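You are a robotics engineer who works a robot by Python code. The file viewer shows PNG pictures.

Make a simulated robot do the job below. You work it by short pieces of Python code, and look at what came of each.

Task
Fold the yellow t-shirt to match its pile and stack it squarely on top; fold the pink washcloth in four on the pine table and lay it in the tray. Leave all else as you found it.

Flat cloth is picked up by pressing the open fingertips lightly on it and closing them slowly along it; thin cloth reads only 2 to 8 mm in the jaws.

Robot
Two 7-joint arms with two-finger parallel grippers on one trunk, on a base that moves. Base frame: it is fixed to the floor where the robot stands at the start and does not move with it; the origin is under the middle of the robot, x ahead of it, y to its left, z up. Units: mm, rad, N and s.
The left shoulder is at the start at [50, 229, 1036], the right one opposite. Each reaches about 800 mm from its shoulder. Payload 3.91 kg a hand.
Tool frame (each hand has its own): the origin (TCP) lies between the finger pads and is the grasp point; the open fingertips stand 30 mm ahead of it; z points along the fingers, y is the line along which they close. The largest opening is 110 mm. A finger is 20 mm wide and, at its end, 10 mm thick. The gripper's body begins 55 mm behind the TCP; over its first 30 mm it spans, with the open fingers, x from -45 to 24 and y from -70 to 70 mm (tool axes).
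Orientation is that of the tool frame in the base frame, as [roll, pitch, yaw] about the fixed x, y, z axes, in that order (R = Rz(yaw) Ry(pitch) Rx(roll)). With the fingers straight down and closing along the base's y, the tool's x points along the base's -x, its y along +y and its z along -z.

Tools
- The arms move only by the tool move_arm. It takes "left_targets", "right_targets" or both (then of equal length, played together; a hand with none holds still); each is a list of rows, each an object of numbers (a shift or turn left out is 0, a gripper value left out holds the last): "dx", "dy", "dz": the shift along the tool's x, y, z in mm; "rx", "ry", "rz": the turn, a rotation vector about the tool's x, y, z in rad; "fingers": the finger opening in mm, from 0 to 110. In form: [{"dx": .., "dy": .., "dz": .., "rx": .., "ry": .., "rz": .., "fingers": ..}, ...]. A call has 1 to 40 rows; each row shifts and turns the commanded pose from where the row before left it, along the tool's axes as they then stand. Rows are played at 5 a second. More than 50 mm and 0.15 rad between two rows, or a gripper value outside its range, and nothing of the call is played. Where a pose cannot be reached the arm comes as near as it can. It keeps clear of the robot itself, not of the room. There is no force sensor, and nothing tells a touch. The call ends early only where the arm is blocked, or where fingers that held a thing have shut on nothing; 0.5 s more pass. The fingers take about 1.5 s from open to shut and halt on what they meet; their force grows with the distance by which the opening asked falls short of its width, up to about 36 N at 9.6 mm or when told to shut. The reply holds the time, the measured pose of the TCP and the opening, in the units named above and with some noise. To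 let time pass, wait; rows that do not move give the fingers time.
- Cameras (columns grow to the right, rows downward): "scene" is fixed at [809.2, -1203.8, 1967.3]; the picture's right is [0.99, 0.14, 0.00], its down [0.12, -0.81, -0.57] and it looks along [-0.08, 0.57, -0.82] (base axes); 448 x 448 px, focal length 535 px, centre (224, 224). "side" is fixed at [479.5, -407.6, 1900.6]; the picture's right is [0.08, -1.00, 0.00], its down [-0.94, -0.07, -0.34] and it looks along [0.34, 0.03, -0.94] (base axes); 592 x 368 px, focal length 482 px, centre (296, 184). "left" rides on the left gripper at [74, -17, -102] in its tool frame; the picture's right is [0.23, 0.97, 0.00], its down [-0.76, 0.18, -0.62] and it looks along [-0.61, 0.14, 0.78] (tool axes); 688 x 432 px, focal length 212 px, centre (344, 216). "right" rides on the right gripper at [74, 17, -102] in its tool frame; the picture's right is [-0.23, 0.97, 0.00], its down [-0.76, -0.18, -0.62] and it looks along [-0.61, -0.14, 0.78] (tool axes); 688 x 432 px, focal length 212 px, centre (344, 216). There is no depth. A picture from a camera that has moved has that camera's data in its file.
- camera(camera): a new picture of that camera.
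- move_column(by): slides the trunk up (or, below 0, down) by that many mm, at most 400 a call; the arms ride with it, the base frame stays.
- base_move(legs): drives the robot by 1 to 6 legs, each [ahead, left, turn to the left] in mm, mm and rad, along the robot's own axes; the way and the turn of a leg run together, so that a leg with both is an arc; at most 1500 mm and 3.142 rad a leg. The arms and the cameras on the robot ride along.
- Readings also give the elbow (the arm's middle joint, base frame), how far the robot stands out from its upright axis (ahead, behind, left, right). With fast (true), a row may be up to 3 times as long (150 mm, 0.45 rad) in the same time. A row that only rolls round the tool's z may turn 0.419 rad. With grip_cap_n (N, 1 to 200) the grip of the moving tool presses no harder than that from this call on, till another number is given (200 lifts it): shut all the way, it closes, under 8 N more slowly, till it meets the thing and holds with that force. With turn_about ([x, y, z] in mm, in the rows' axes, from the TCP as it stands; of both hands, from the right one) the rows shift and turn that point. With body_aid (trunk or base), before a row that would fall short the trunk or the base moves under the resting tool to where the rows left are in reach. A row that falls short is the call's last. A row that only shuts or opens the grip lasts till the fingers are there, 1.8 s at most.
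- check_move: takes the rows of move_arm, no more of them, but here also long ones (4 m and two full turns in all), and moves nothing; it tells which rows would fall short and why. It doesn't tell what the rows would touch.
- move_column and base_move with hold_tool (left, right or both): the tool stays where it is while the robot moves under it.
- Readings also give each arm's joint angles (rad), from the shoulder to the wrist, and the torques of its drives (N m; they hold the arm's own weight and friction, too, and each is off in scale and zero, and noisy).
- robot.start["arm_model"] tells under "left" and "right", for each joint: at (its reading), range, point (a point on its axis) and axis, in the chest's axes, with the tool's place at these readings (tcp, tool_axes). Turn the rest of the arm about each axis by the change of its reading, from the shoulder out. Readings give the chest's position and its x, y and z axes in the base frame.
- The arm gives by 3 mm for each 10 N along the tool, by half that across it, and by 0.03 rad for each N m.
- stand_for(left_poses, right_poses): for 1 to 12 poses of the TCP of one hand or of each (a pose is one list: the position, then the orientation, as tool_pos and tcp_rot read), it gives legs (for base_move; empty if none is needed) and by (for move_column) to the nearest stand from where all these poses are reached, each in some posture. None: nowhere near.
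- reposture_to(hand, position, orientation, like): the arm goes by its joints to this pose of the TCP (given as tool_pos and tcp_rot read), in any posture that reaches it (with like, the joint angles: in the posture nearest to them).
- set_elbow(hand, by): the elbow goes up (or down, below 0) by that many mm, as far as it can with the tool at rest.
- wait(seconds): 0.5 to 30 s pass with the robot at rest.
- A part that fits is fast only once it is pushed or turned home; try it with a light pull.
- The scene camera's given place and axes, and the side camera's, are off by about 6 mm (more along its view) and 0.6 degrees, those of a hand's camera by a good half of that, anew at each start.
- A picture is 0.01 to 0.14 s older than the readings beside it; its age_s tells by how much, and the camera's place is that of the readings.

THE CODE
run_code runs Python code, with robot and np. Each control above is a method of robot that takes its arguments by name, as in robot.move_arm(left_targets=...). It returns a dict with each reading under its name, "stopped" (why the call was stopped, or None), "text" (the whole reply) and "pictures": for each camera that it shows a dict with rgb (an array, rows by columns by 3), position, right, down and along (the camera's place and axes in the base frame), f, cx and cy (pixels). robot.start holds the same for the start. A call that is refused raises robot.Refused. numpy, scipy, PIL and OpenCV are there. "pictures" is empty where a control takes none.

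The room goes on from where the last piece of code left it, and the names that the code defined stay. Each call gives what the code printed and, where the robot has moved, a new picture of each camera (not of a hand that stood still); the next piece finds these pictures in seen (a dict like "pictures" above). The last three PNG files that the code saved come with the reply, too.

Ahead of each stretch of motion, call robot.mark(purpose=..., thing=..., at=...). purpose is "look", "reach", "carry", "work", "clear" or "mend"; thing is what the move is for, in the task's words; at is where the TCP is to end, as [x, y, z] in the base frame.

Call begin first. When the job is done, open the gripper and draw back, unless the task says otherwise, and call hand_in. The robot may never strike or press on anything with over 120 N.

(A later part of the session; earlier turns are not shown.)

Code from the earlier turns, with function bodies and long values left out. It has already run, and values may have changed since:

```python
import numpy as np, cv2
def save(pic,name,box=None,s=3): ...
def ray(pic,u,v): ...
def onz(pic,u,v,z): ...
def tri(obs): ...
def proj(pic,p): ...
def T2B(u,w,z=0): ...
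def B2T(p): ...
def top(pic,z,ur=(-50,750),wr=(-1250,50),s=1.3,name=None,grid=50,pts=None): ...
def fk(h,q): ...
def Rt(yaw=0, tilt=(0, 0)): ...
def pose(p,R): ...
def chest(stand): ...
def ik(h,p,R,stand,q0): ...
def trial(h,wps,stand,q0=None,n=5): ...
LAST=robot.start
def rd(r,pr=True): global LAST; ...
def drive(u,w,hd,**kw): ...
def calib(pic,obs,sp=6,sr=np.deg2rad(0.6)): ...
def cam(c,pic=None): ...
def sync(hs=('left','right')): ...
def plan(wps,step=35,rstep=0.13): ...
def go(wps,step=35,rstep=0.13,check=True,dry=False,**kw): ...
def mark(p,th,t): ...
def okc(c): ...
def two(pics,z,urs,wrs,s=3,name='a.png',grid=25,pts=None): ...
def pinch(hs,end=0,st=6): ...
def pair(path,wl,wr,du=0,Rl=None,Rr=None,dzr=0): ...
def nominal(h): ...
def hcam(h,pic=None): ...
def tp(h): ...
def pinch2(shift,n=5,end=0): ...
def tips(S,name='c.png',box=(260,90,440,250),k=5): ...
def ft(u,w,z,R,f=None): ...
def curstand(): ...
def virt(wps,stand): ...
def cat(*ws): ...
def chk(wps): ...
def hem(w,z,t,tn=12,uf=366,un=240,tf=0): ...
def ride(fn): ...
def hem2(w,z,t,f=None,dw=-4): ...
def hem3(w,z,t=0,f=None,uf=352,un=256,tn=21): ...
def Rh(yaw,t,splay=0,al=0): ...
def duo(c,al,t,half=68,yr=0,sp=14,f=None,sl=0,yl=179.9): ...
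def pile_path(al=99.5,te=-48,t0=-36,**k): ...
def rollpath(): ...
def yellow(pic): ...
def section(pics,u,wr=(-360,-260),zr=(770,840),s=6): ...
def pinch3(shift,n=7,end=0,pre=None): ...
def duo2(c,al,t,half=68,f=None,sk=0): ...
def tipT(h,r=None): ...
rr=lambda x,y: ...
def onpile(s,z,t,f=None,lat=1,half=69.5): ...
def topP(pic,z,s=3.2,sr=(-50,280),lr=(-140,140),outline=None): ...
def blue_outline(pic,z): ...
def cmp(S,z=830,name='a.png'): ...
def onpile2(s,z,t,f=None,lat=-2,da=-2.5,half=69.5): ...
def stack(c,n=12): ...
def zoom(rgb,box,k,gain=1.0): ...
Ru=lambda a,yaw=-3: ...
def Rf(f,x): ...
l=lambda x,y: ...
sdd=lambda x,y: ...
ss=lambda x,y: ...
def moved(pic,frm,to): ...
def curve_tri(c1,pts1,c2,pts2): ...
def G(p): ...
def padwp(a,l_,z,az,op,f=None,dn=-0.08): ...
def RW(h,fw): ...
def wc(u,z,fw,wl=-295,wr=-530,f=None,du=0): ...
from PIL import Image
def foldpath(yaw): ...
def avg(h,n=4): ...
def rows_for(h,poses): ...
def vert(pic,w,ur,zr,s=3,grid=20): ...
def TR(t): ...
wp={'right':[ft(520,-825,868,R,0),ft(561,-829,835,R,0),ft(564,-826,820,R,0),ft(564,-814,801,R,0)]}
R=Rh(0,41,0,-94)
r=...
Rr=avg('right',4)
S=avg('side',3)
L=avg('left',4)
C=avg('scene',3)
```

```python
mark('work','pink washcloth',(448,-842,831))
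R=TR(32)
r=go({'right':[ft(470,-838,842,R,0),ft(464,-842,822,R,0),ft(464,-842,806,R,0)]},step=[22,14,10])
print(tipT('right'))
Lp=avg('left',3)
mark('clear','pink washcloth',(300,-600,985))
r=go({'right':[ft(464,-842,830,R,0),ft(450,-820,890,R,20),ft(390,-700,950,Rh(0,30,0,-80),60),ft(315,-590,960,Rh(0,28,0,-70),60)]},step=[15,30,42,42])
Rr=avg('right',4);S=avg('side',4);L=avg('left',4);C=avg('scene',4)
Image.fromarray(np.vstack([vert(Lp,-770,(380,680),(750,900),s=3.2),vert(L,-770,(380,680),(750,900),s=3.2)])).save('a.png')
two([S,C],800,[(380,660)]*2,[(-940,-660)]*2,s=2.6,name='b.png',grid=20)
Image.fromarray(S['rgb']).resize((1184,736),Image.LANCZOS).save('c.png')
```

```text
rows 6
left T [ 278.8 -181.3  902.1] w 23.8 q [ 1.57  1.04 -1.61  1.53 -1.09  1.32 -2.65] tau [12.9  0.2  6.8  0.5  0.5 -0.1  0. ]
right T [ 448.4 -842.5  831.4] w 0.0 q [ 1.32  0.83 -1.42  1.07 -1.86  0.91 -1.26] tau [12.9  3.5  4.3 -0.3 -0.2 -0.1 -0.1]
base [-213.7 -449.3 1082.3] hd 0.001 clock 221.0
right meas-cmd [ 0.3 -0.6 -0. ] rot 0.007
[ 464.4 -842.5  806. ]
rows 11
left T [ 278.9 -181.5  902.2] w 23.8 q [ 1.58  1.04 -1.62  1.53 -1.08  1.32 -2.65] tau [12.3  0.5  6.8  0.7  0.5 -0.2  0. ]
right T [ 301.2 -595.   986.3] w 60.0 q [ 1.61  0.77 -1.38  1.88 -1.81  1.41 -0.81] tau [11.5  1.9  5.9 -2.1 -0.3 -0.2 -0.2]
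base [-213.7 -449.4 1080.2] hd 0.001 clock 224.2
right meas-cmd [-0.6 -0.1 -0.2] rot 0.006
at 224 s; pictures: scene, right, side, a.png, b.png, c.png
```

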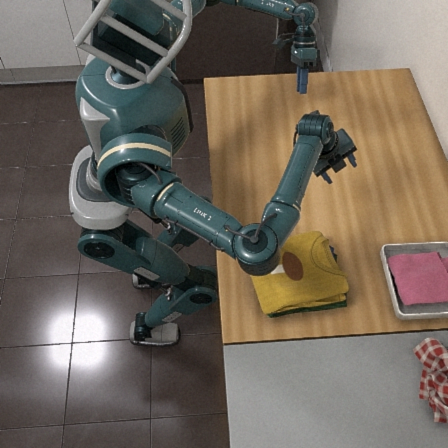

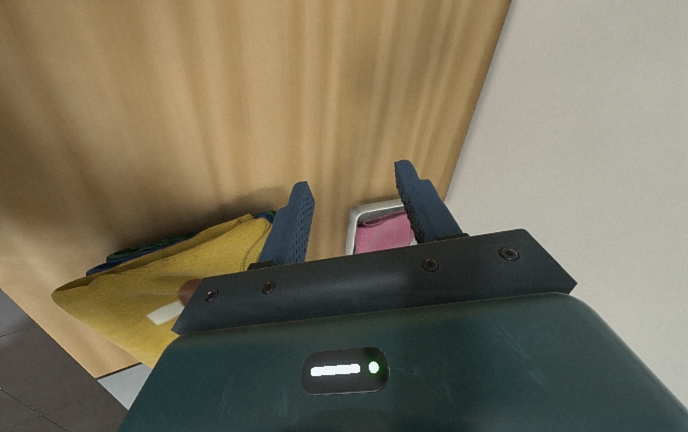

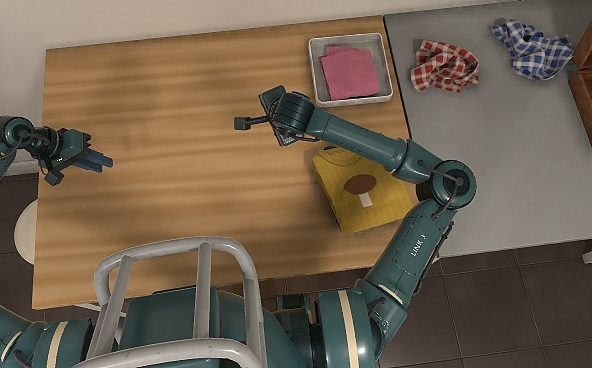

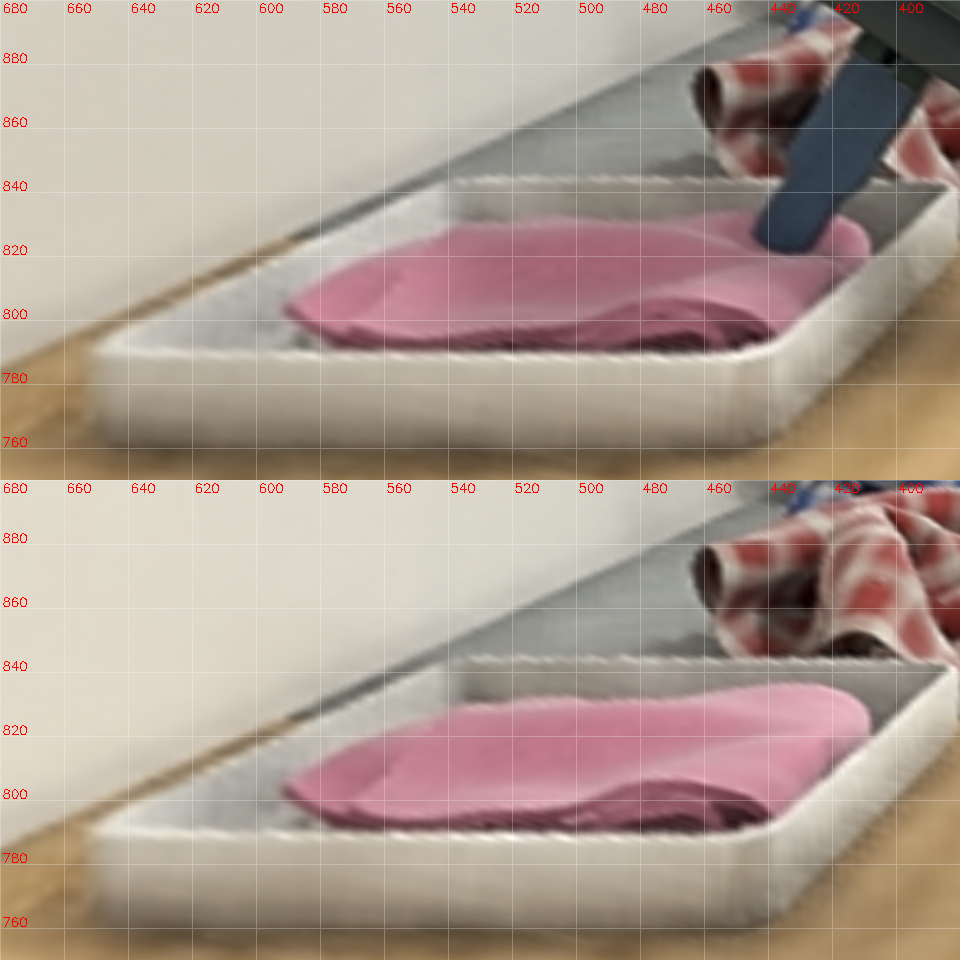

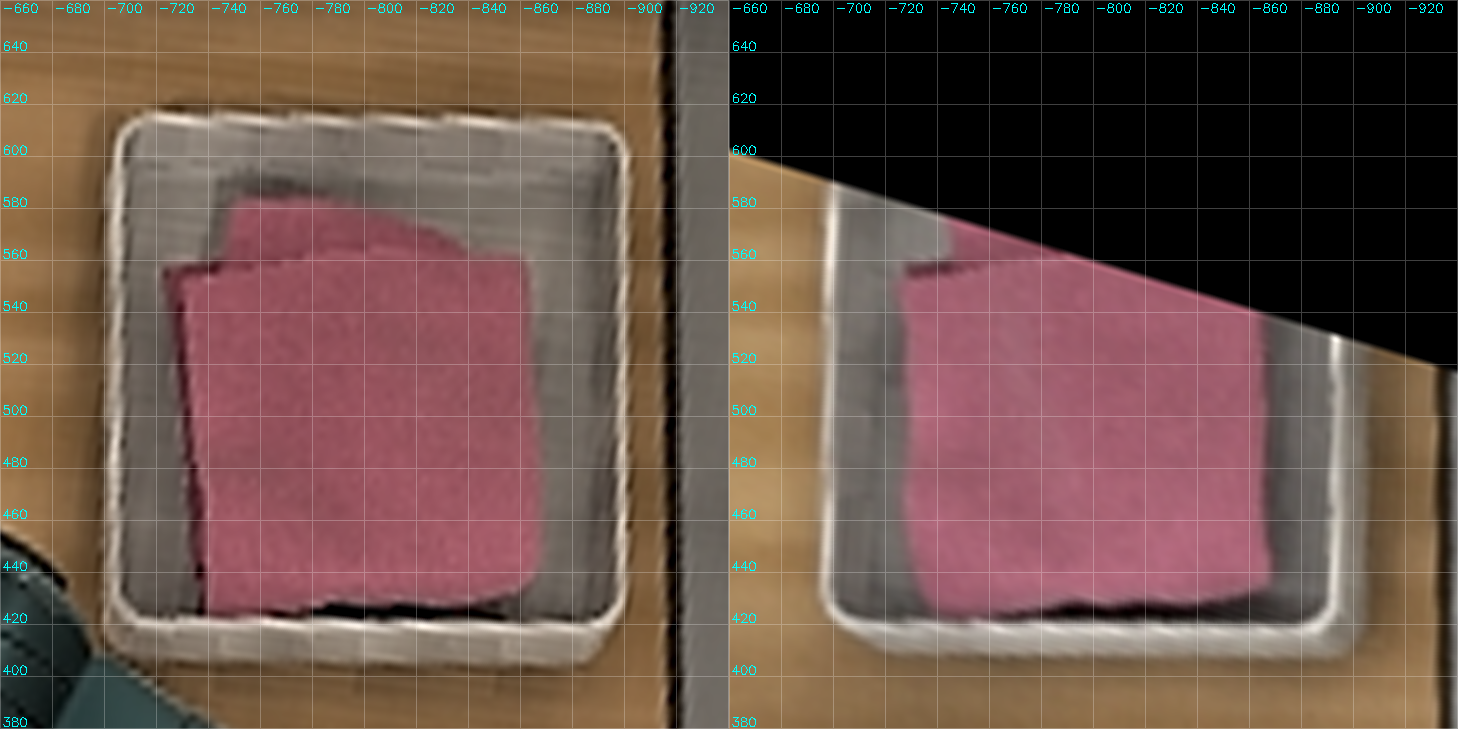

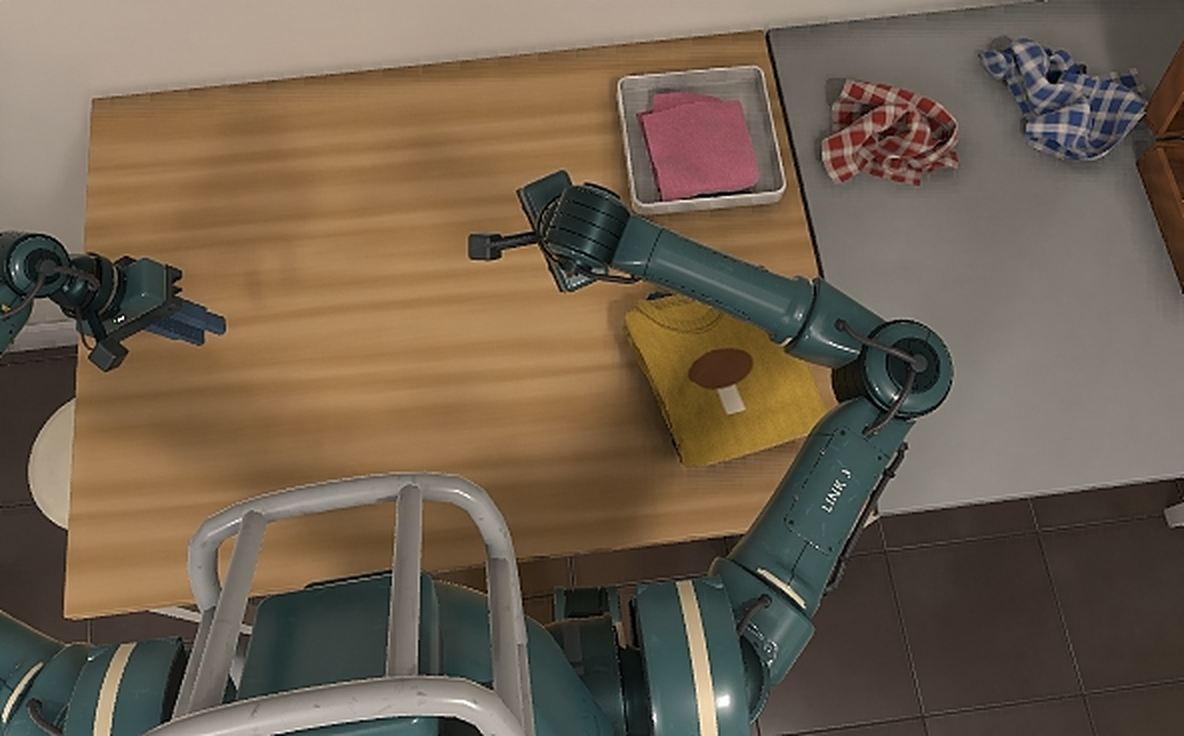

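Request:
hand_in()

```text
Handed in.
```

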